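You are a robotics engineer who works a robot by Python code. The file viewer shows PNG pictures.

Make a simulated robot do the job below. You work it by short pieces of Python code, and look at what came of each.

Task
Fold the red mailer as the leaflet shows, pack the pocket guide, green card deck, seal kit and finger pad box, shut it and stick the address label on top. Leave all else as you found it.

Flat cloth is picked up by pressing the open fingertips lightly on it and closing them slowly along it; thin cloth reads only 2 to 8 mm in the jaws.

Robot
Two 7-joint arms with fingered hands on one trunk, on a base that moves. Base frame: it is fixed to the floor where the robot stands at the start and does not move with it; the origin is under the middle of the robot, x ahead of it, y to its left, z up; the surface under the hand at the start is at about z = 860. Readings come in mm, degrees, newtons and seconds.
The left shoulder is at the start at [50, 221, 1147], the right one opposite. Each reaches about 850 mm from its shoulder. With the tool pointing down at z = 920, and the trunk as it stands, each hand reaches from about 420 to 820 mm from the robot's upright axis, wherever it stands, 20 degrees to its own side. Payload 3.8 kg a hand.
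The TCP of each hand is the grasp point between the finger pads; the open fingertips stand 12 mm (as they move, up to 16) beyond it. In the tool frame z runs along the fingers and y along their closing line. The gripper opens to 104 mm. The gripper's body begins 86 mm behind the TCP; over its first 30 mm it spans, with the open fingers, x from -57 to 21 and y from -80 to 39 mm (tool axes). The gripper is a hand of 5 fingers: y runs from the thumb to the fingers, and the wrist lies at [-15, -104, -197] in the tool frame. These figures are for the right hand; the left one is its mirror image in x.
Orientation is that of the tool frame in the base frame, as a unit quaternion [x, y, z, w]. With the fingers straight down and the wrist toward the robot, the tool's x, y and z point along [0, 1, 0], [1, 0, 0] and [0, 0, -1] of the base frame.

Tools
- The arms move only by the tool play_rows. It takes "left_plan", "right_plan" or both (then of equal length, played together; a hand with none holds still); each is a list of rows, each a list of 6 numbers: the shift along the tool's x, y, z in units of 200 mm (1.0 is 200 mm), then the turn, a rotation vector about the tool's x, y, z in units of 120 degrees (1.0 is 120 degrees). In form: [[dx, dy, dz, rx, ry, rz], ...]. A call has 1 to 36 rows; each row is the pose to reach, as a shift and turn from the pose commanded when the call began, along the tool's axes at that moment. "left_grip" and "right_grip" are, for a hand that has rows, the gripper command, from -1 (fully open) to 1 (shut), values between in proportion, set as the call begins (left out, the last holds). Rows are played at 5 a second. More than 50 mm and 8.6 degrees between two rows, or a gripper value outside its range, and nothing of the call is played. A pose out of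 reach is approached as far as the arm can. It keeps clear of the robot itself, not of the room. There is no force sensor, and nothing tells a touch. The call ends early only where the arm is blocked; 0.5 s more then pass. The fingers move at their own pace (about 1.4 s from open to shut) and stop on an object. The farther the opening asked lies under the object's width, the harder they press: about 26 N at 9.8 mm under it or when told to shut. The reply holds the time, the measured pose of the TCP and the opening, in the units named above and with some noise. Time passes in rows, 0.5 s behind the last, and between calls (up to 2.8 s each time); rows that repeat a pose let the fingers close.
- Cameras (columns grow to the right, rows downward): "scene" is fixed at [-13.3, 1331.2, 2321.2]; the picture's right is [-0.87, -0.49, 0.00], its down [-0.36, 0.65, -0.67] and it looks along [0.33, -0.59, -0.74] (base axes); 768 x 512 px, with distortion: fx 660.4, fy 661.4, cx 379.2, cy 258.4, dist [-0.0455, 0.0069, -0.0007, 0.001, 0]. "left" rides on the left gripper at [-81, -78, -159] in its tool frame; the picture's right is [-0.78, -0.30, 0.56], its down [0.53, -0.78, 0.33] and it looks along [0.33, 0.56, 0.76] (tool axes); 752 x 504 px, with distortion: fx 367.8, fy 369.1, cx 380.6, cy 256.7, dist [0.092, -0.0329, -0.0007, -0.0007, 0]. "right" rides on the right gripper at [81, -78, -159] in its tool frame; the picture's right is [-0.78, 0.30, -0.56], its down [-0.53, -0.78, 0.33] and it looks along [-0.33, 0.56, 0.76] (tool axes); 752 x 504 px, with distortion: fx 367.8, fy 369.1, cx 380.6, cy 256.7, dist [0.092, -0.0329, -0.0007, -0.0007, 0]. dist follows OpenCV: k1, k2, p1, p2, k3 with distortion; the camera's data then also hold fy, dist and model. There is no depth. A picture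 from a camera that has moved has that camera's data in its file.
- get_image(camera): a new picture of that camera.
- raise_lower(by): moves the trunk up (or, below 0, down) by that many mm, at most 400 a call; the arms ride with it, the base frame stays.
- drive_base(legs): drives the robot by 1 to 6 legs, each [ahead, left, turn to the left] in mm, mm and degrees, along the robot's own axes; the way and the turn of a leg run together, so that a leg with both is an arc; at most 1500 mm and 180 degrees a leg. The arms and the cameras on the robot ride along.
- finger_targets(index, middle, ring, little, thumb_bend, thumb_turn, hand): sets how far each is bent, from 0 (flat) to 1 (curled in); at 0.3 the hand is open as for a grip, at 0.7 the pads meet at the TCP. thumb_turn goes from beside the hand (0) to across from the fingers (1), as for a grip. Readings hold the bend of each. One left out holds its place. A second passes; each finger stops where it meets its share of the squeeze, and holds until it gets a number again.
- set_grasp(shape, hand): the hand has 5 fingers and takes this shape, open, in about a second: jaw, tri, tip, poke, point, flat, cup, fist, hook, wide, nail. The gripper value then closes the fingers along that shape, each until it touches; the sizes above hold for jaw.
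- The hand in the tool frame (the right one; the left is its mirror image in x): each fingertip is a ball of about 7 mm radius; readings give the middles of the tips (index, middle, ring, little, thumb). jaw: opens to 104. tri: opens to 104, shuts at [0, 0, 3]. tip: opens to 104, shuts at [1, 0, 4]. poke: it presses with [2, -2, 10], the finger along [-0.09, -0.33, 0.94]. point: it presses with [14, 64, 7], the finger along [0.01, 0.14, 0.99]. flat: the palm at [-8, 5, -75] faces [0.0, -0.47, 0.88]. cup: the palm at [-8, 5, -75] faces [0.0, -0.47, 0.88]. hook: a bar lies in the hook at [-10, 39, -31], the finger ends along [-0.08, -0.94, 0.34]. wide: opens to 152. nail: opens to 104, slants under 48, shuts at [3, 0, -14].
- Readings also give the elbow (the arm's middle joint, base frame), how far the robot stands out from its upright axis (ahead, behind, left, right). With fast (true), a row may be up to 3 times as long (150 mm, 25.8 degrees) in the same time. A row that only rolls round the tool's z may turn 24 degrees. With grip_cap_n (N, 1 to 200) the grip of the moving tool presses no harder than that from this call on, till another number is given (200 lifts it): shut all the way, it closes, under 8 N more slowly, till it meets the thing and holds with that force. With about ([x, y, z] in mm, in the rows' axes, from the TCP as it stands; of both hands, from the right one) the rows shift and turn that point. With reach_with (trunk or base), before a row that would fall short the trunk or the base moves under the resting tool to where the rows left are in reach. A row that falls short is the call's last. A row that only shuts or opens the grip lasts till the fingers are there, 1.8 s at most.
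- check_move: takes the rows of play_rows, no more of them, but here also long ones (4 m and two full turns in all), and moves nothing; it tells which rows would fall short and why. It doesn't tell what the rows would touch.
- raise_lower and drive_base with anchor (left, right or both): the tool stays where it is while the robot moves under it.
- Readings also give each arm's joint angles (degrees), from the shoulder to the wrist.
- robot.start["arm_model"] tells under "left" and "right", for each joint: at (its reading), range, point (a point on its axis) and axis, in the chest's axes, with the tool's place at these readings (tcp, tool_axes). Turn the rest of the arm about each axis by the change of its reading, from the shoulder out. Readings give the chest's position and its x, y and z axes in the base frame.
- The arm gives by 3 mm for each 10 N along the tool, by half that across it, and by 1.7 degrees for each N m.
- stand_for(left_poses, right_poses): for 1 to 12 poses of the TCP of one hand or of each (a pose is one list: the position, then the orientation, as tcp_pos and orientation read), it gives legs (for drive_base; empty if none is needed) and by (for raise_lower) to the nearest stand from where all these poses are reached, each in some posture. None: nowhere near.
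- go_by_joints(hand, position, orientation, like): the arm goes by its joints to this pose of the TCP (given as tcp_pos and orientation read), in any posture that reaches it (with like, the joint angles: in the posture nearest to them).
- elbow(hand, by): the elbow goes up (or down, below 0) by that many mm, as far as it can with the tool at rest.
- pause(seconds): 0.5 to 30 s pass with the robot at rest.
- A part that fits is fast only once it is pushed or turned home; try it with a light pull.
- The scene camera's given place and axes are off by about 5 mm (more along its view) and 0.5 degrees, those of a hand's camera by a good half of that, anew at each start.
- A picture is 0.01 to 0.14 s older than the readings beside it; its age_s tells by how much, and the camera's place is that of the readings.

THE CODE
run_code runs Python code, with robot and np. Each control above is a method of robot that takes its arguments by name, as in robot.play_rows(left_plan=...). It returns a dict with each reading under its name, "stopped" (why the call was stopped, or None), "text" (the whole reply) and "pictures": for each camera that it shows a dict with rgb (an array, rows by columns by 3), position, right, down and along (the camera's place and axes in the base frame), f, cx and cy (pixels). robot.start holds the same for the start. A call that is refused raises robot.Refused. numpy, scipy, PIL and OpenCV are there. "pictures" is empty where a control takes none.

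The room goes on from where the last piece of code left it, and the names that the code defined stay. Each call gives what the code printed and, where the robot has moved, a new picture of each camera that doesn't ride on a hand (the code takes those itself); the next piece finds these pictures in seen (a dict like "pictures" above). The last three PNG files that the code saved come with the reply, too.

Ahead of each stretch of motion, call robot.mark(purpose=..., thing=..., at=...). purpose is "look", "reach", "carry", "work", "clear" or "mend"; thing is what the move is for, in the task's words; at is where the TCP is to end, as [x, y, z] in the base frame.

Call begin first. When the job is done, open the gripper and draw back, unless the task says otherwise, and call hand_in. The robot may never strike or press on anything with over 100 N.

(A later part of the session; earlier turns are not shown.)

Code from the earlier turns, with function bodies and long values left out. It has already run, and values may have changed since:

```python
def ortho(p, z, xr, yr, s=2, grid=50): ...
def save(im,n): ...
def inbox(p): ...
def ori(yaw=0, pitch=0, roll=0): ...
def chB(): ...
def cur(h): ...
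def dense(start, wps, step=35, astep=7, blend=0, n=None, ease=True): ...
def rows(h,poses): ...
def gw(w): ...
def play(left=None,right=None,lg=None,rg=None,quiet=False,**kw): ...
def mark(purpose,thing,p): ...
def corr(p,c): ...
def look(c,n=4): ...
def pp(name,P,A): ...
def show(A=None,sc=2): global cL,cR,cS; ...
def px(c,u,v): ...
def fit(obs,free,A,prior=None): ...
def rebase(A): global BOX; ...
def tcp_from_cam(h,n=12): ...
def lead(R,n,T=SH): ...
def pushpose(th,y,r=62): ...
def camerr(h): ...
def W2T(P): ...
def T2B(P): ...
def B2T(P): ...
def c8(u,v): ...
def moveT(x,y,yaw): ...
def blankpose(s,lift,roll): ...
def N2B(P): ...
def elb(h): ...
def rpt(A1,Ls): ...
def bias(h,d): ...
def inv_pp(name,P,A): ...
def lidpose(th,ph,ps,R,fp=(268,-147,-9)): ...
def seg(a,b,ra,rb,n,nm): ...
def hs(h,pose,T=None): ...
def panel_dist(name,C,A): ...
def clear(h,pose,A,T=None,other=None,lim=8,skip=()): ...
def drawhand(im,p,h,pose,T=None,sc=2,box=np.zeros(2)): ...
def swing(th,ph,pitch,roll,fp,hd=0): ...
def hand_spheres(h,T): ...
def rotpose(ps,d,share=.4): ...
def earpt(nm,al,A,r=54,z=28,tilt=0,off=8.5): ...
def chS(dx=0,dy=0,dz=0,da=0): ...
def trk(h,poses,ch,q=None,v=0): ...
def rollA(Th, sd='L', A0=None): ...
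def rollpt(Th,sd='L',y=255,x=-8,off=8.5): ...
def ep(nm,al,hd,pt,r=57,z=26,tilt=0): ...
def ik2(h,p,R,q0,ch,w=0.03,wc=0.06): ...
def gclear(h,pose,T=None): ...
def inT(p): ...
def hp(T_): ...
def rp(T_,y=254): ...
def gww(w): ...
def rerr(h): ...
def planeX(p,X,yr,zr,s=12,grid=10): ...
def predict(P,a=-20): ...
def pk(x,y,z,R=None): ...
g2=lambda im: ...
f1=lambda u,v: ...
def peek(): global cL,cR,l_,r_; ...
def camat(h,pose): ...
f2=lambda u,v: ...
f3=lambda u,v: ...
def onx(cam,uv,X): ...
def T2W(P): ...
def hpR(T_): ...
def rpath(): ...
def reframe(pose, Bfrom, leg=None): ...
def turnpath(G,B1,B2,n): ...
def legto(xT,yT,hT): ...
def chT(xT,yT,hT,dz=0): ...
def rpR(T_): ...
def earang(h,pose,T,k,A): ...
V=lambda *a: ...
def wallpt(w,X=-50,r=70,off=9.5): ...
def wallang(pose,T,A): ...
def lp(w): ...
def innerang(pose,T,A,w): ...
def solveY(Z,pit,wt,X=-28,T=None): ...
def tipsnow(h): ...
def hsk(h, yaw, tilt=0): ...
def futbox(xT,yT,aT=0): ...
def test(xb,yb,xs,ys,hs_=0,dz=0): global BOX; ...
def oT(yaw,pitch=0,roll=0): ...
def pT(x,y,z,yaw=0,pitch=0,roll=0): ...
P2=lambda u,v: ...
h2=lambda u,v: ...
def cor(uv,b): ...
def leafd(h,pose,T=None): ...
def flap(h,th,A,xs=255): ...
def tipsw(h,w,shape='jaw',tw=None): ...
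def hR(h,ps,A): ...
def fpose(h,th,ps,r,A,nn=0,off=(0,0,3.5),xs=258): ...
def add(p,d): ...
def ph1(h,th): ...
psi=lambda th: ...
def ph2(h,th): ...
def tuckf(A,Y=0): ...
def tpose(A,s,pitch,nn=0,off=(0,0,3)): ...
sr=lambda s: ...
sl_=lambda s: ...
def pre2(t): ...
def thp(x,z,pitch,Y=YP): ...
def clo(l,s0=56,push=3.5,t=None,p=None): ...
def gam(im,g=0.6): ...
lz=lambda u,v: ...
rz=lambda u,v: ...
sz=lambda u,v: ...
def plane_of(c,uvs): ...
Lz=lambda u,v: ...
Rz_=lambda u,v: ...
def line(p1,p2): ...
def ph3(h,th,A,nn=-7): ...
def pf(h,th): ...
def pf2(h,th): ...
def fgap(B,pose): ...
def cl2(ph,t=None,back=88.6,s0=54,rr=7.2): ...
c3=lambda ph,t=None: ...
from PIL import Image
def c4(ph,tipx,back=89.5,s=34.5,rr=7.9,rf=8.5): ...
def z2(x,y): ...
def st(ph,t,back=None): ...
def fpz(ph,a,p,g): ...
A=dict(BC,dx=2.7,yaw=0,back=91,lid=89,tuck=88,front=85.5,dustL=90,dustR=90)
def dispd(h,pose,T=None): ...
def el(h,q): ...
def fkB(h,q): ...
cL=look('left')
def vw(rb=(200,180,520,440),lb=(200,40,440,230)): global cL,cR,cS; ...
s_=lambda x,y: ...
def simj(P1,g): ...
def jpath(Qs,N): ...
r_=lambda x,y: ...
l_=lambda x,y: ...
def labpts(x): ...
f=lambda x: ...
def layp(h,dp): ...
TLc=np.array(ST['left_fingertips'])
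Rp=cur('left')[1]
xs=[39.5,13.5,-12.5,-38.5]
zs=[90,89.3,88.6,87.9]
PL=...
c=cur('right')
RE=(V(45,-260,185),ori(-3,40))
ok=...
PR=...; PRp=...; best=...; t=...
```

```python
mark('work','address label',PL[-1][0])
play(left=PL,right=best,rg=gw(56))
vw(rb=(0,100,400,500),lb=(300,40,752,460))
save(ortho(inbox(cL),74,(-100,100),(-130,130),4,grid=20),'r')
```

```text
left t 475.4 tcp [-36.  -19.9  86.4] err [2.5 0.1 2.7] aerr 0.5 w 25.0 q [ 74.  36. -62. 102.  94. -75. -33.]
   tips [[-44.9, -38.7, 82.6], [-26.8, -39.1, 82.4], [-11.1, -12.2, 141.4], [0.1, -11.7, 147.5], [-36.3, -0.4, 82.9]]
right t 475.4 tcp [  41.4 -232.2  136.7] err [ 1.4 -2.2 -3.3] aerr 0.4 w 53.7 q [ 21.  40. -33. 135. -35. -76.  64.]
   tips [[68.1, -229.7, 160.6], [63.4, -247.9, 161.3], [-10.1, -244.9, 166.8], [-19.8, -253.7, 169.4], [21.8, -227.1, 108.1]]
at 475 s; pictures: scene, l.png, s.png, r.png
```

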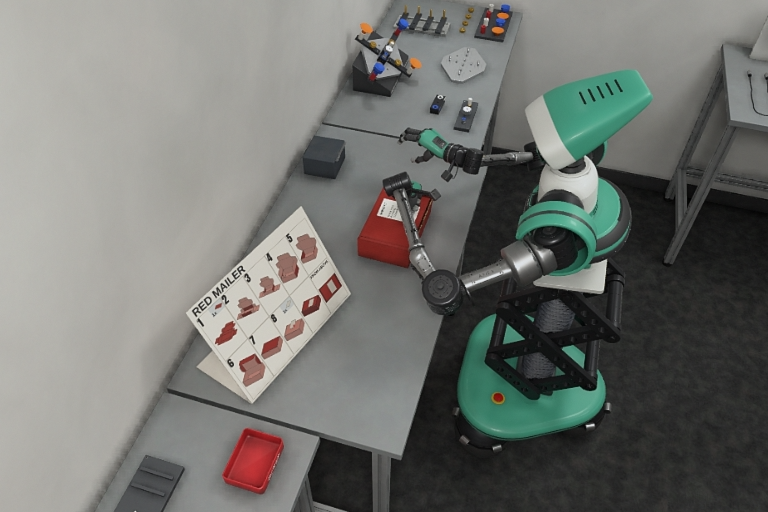

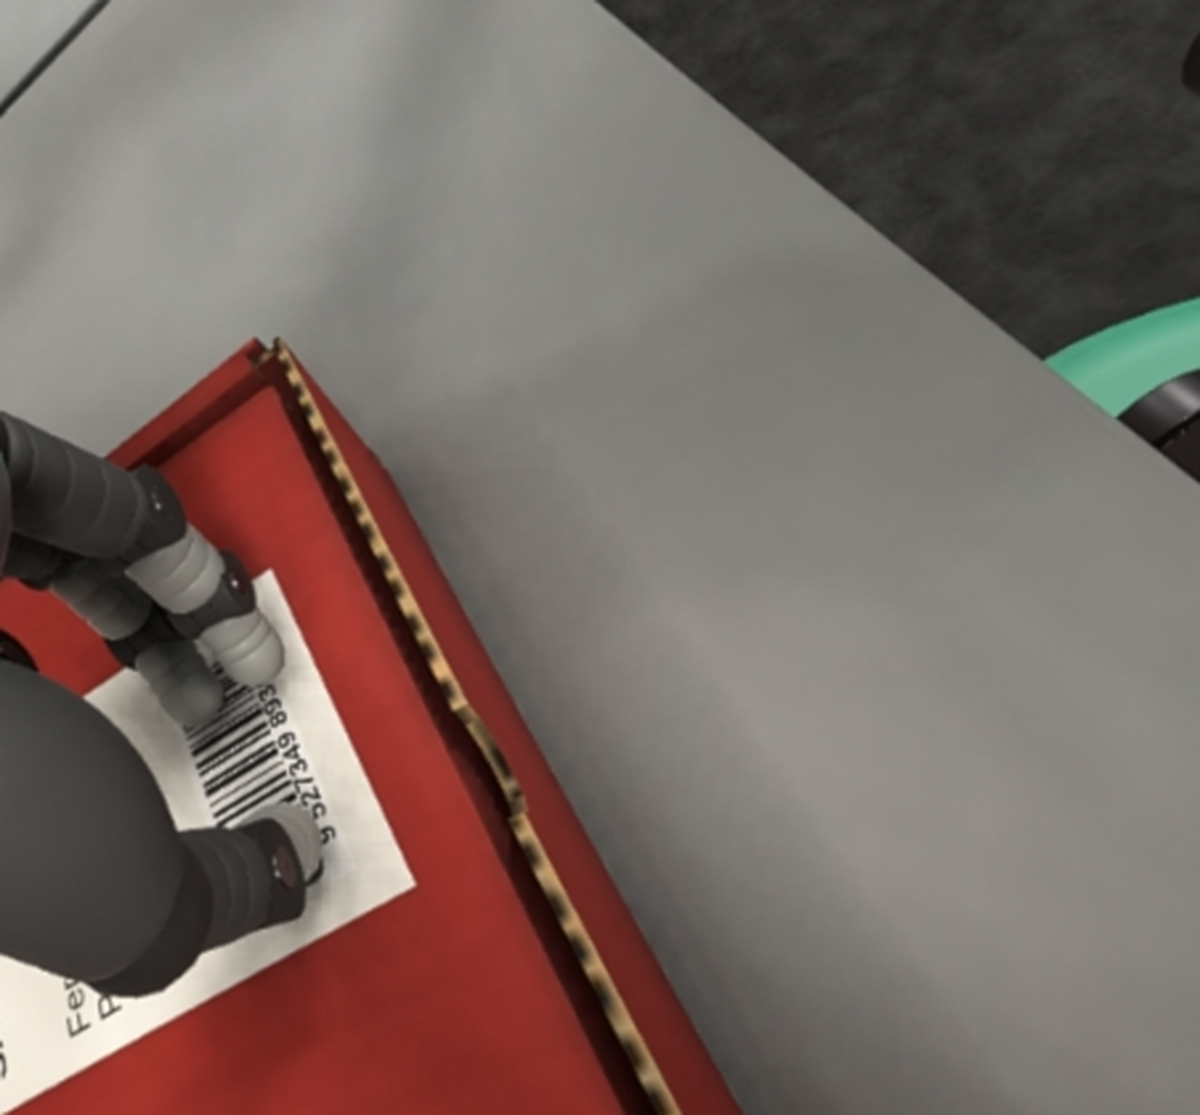

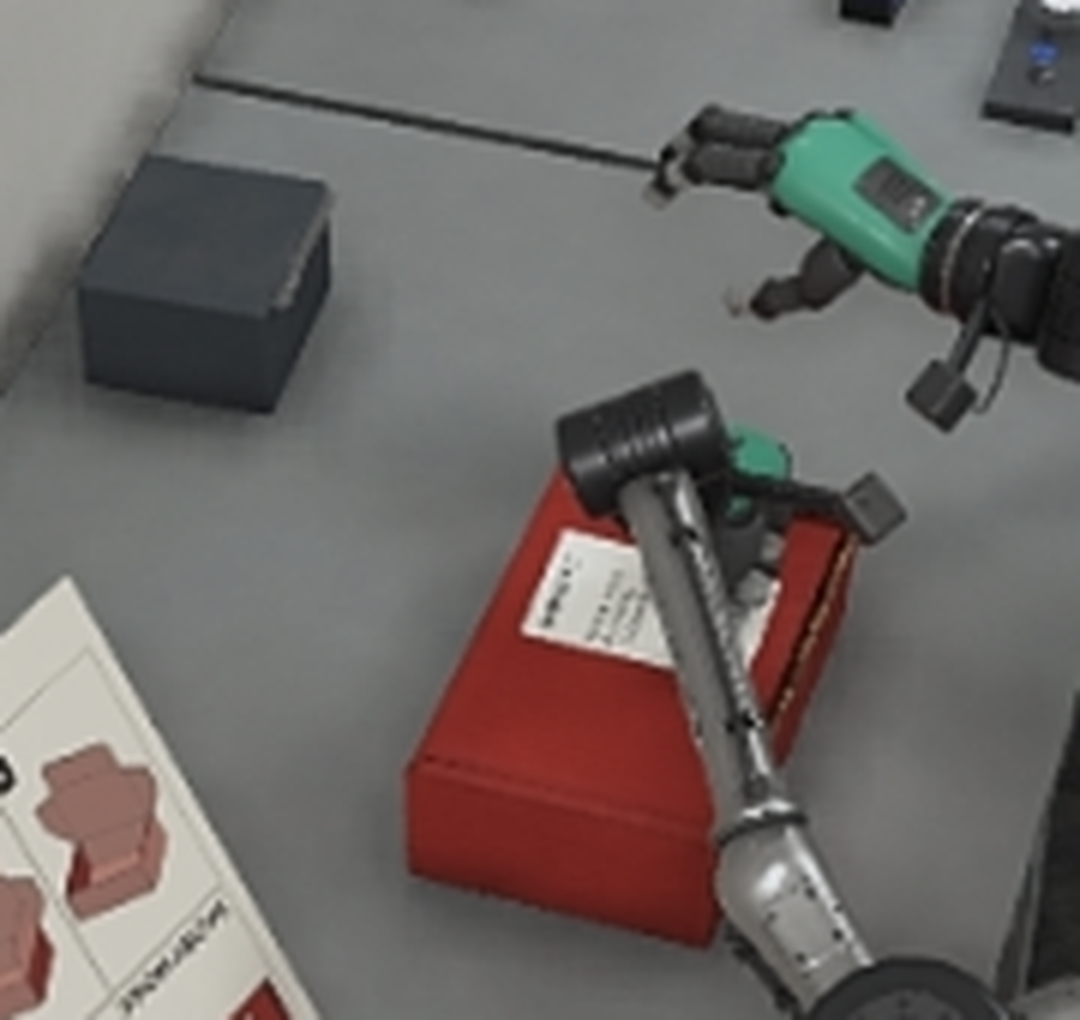

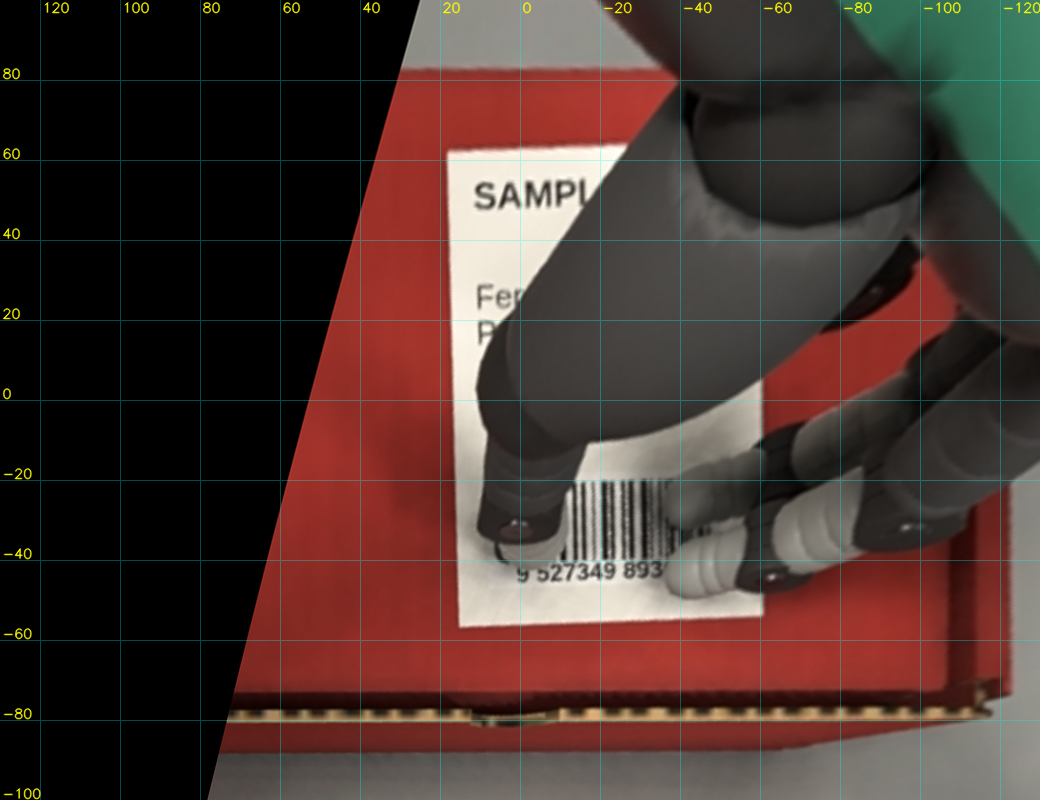

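```python
c=cur('left');LE=(V(5,120,175),ori(-65,10))
PL=dense(c,[(c[0]+V(0,6,28),c[1]),(V(-18,45,155),ori(-80,5)),LE],step=35,astep=6,blend=.6)
T104=tipsw('left',104,'tri')
print([leafd('left',q,T104)[0] for q in PL],[clear('left',q,A,T104,lim=8) for q in PL[1:]])
t=robot.check_move(left_plan=rows('left',PL))['text'].split('\n')[0];print(t)
if 'every row' in t and min(leafd('left',q,T104)[0] for q in PL)>50:
    mark('clear','red mailer',LE[0])
    play(left=PL,right=[cur('right')],lg=-1,rg=-1)
    cR=look('right');cL=look('left');cS=look('scene',6)
    Image.fromarray(cL['rgb']).resize((1504,1008),Image.LANCZOS).save('l.png')
    save(ortho(inbox(cL),75,(-110,110),(-140,140),4,grid=20),'r')
    Image.fromarray(cS['rgb']).crop((290,110,470,280)).resize((1080,1020),Image.LANCZOS).save('s.png')
```

```text
[212, 208, 199, 188, 171, 156, 147] [{}, {}, {}, {}, {}, {}]
every row is in reach
left t 477.9 tcp [  8.3 119.4 175.6] err [ 3.3 -0.6  0.6] aerr 0.1 w 100.6 q [ 73.  58. -49. 105. 102. -69. -26.]
   tips [[24.0, 64.0, 182.9], [40.2, 69.3, 181.9], [23.9, 144.8, 228.7], [33.5, 150.9, 234.7], [-17.1, 172.1, 162.6]]
right t 477.9 tcp [  40.3 -230.7  137.3] err [ 0.3 -0.7 -2.7] aerr 0.4 w 98.0 q [ 20.  40. -33. 136. -35. -76.  64.]
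   tips [[81.6, -233.2, 180.3], [78.5, -249.2, 180.1], [-11.3, -243.5, 167.4], [-21.0, -252.3, 170.0], [5.1, -221.4, 90.1]]
at 478 s; pictures: scene, l.png, r.png, s.png
```

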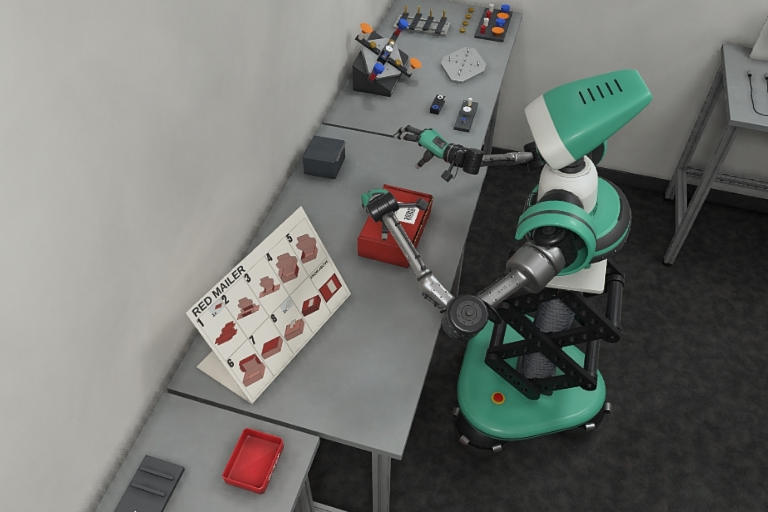

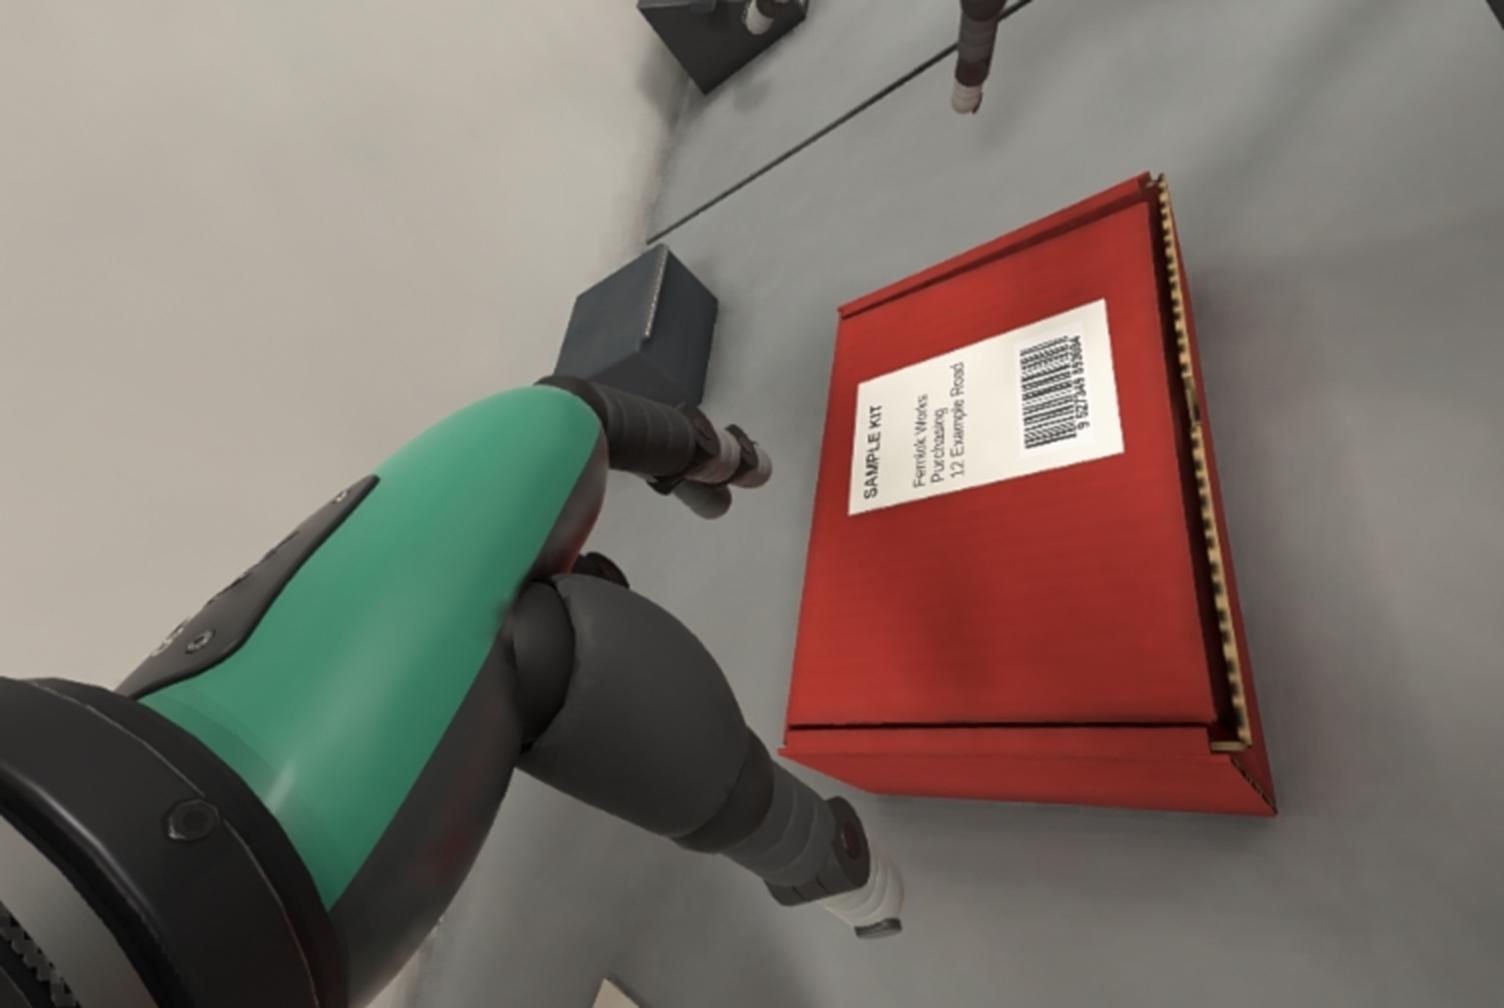

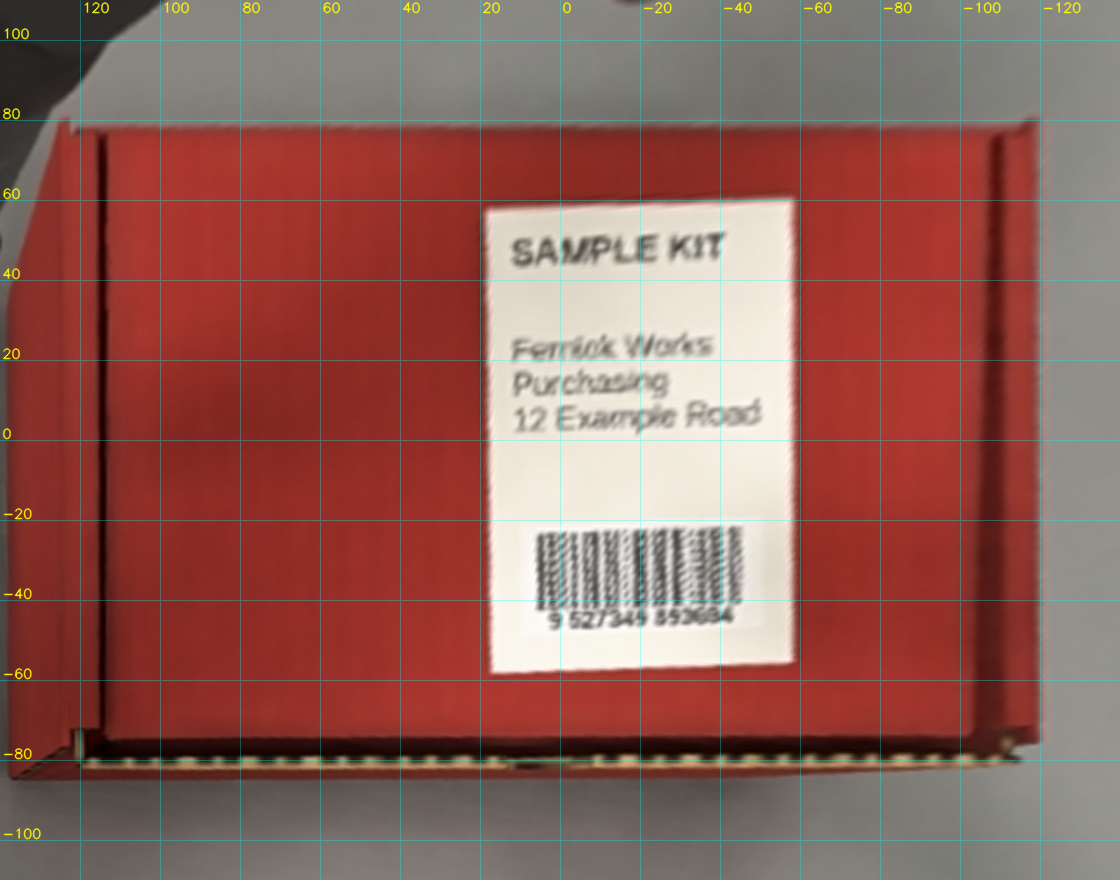

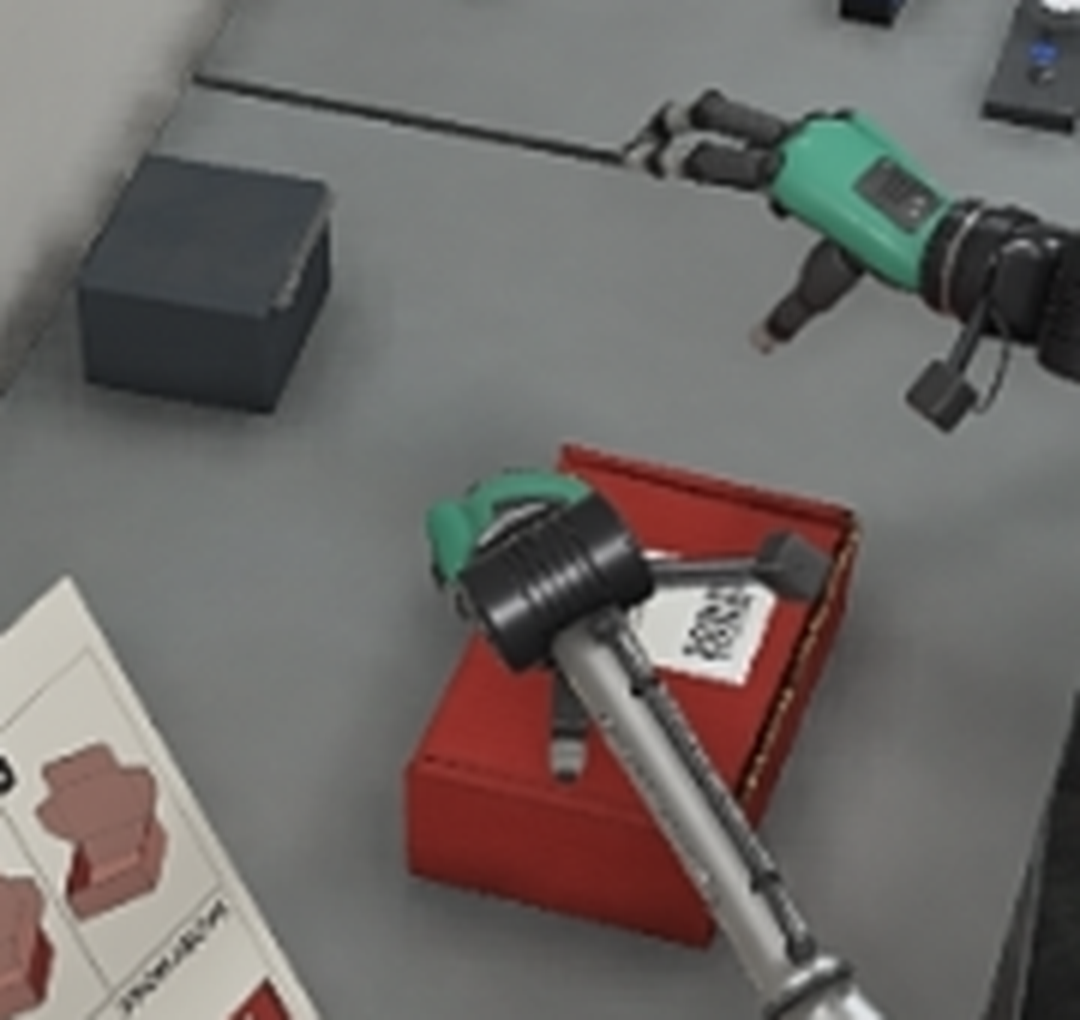

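```python
s0=robot.start['pictures']['scene']['rgb'];s1=cS['rgb']
d=np.abs(s0.astype(int)-s1.astype(int)).max(2)
Image.fromarray(np.vstack([s0,s1])).resize((1152,1536),Image.LANCZOS).save('cmp.png')
Image.fromarray(np.clip(d*3,0,255).astype(np.uint8)).resize((1536,1024)).save('d.png')
```

```text
at 478 s; pictures: cmp.png, d.png
```

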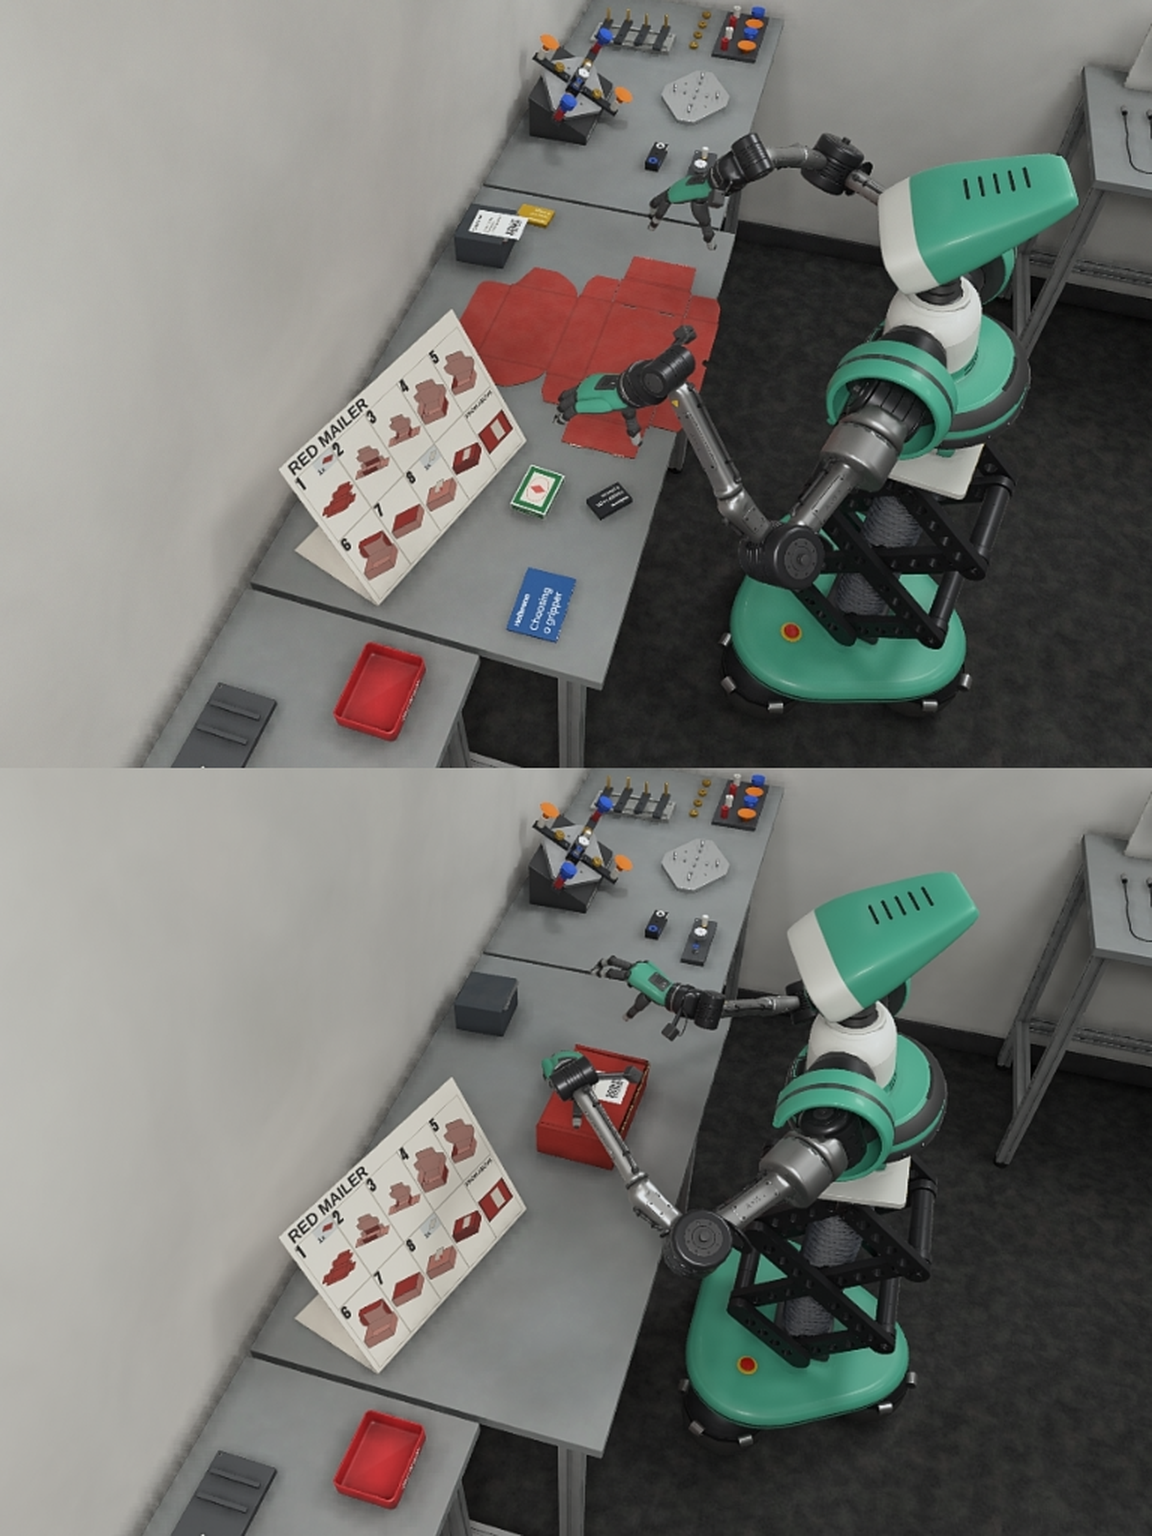

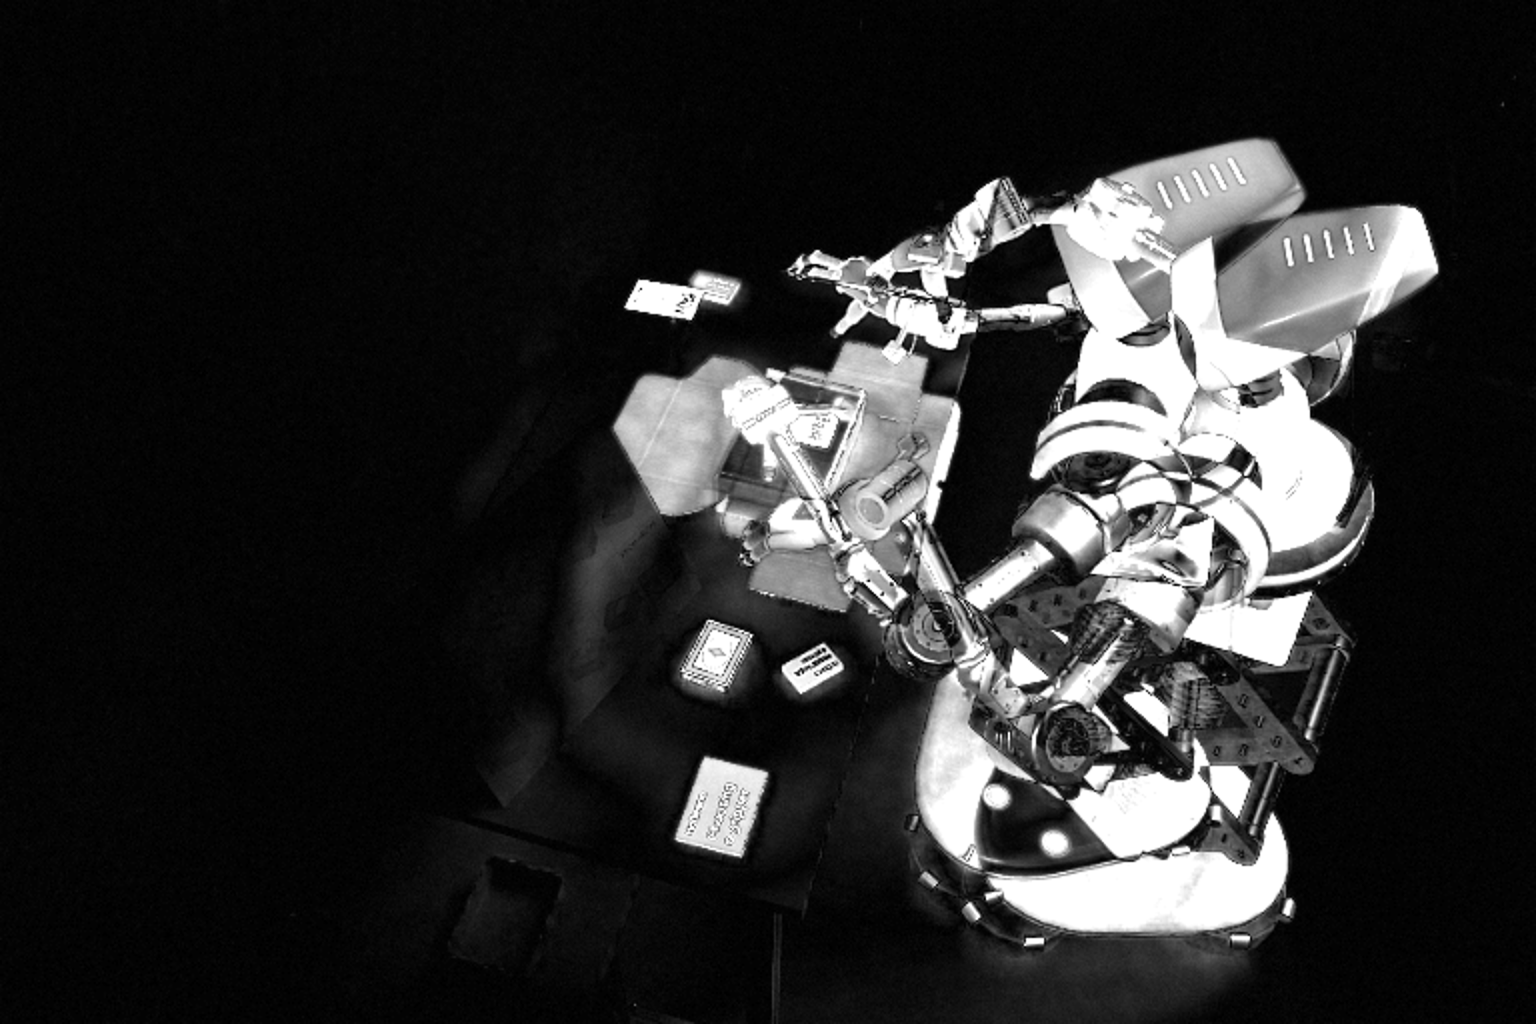

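Request:
hand_in()

```text
Handed in.
```

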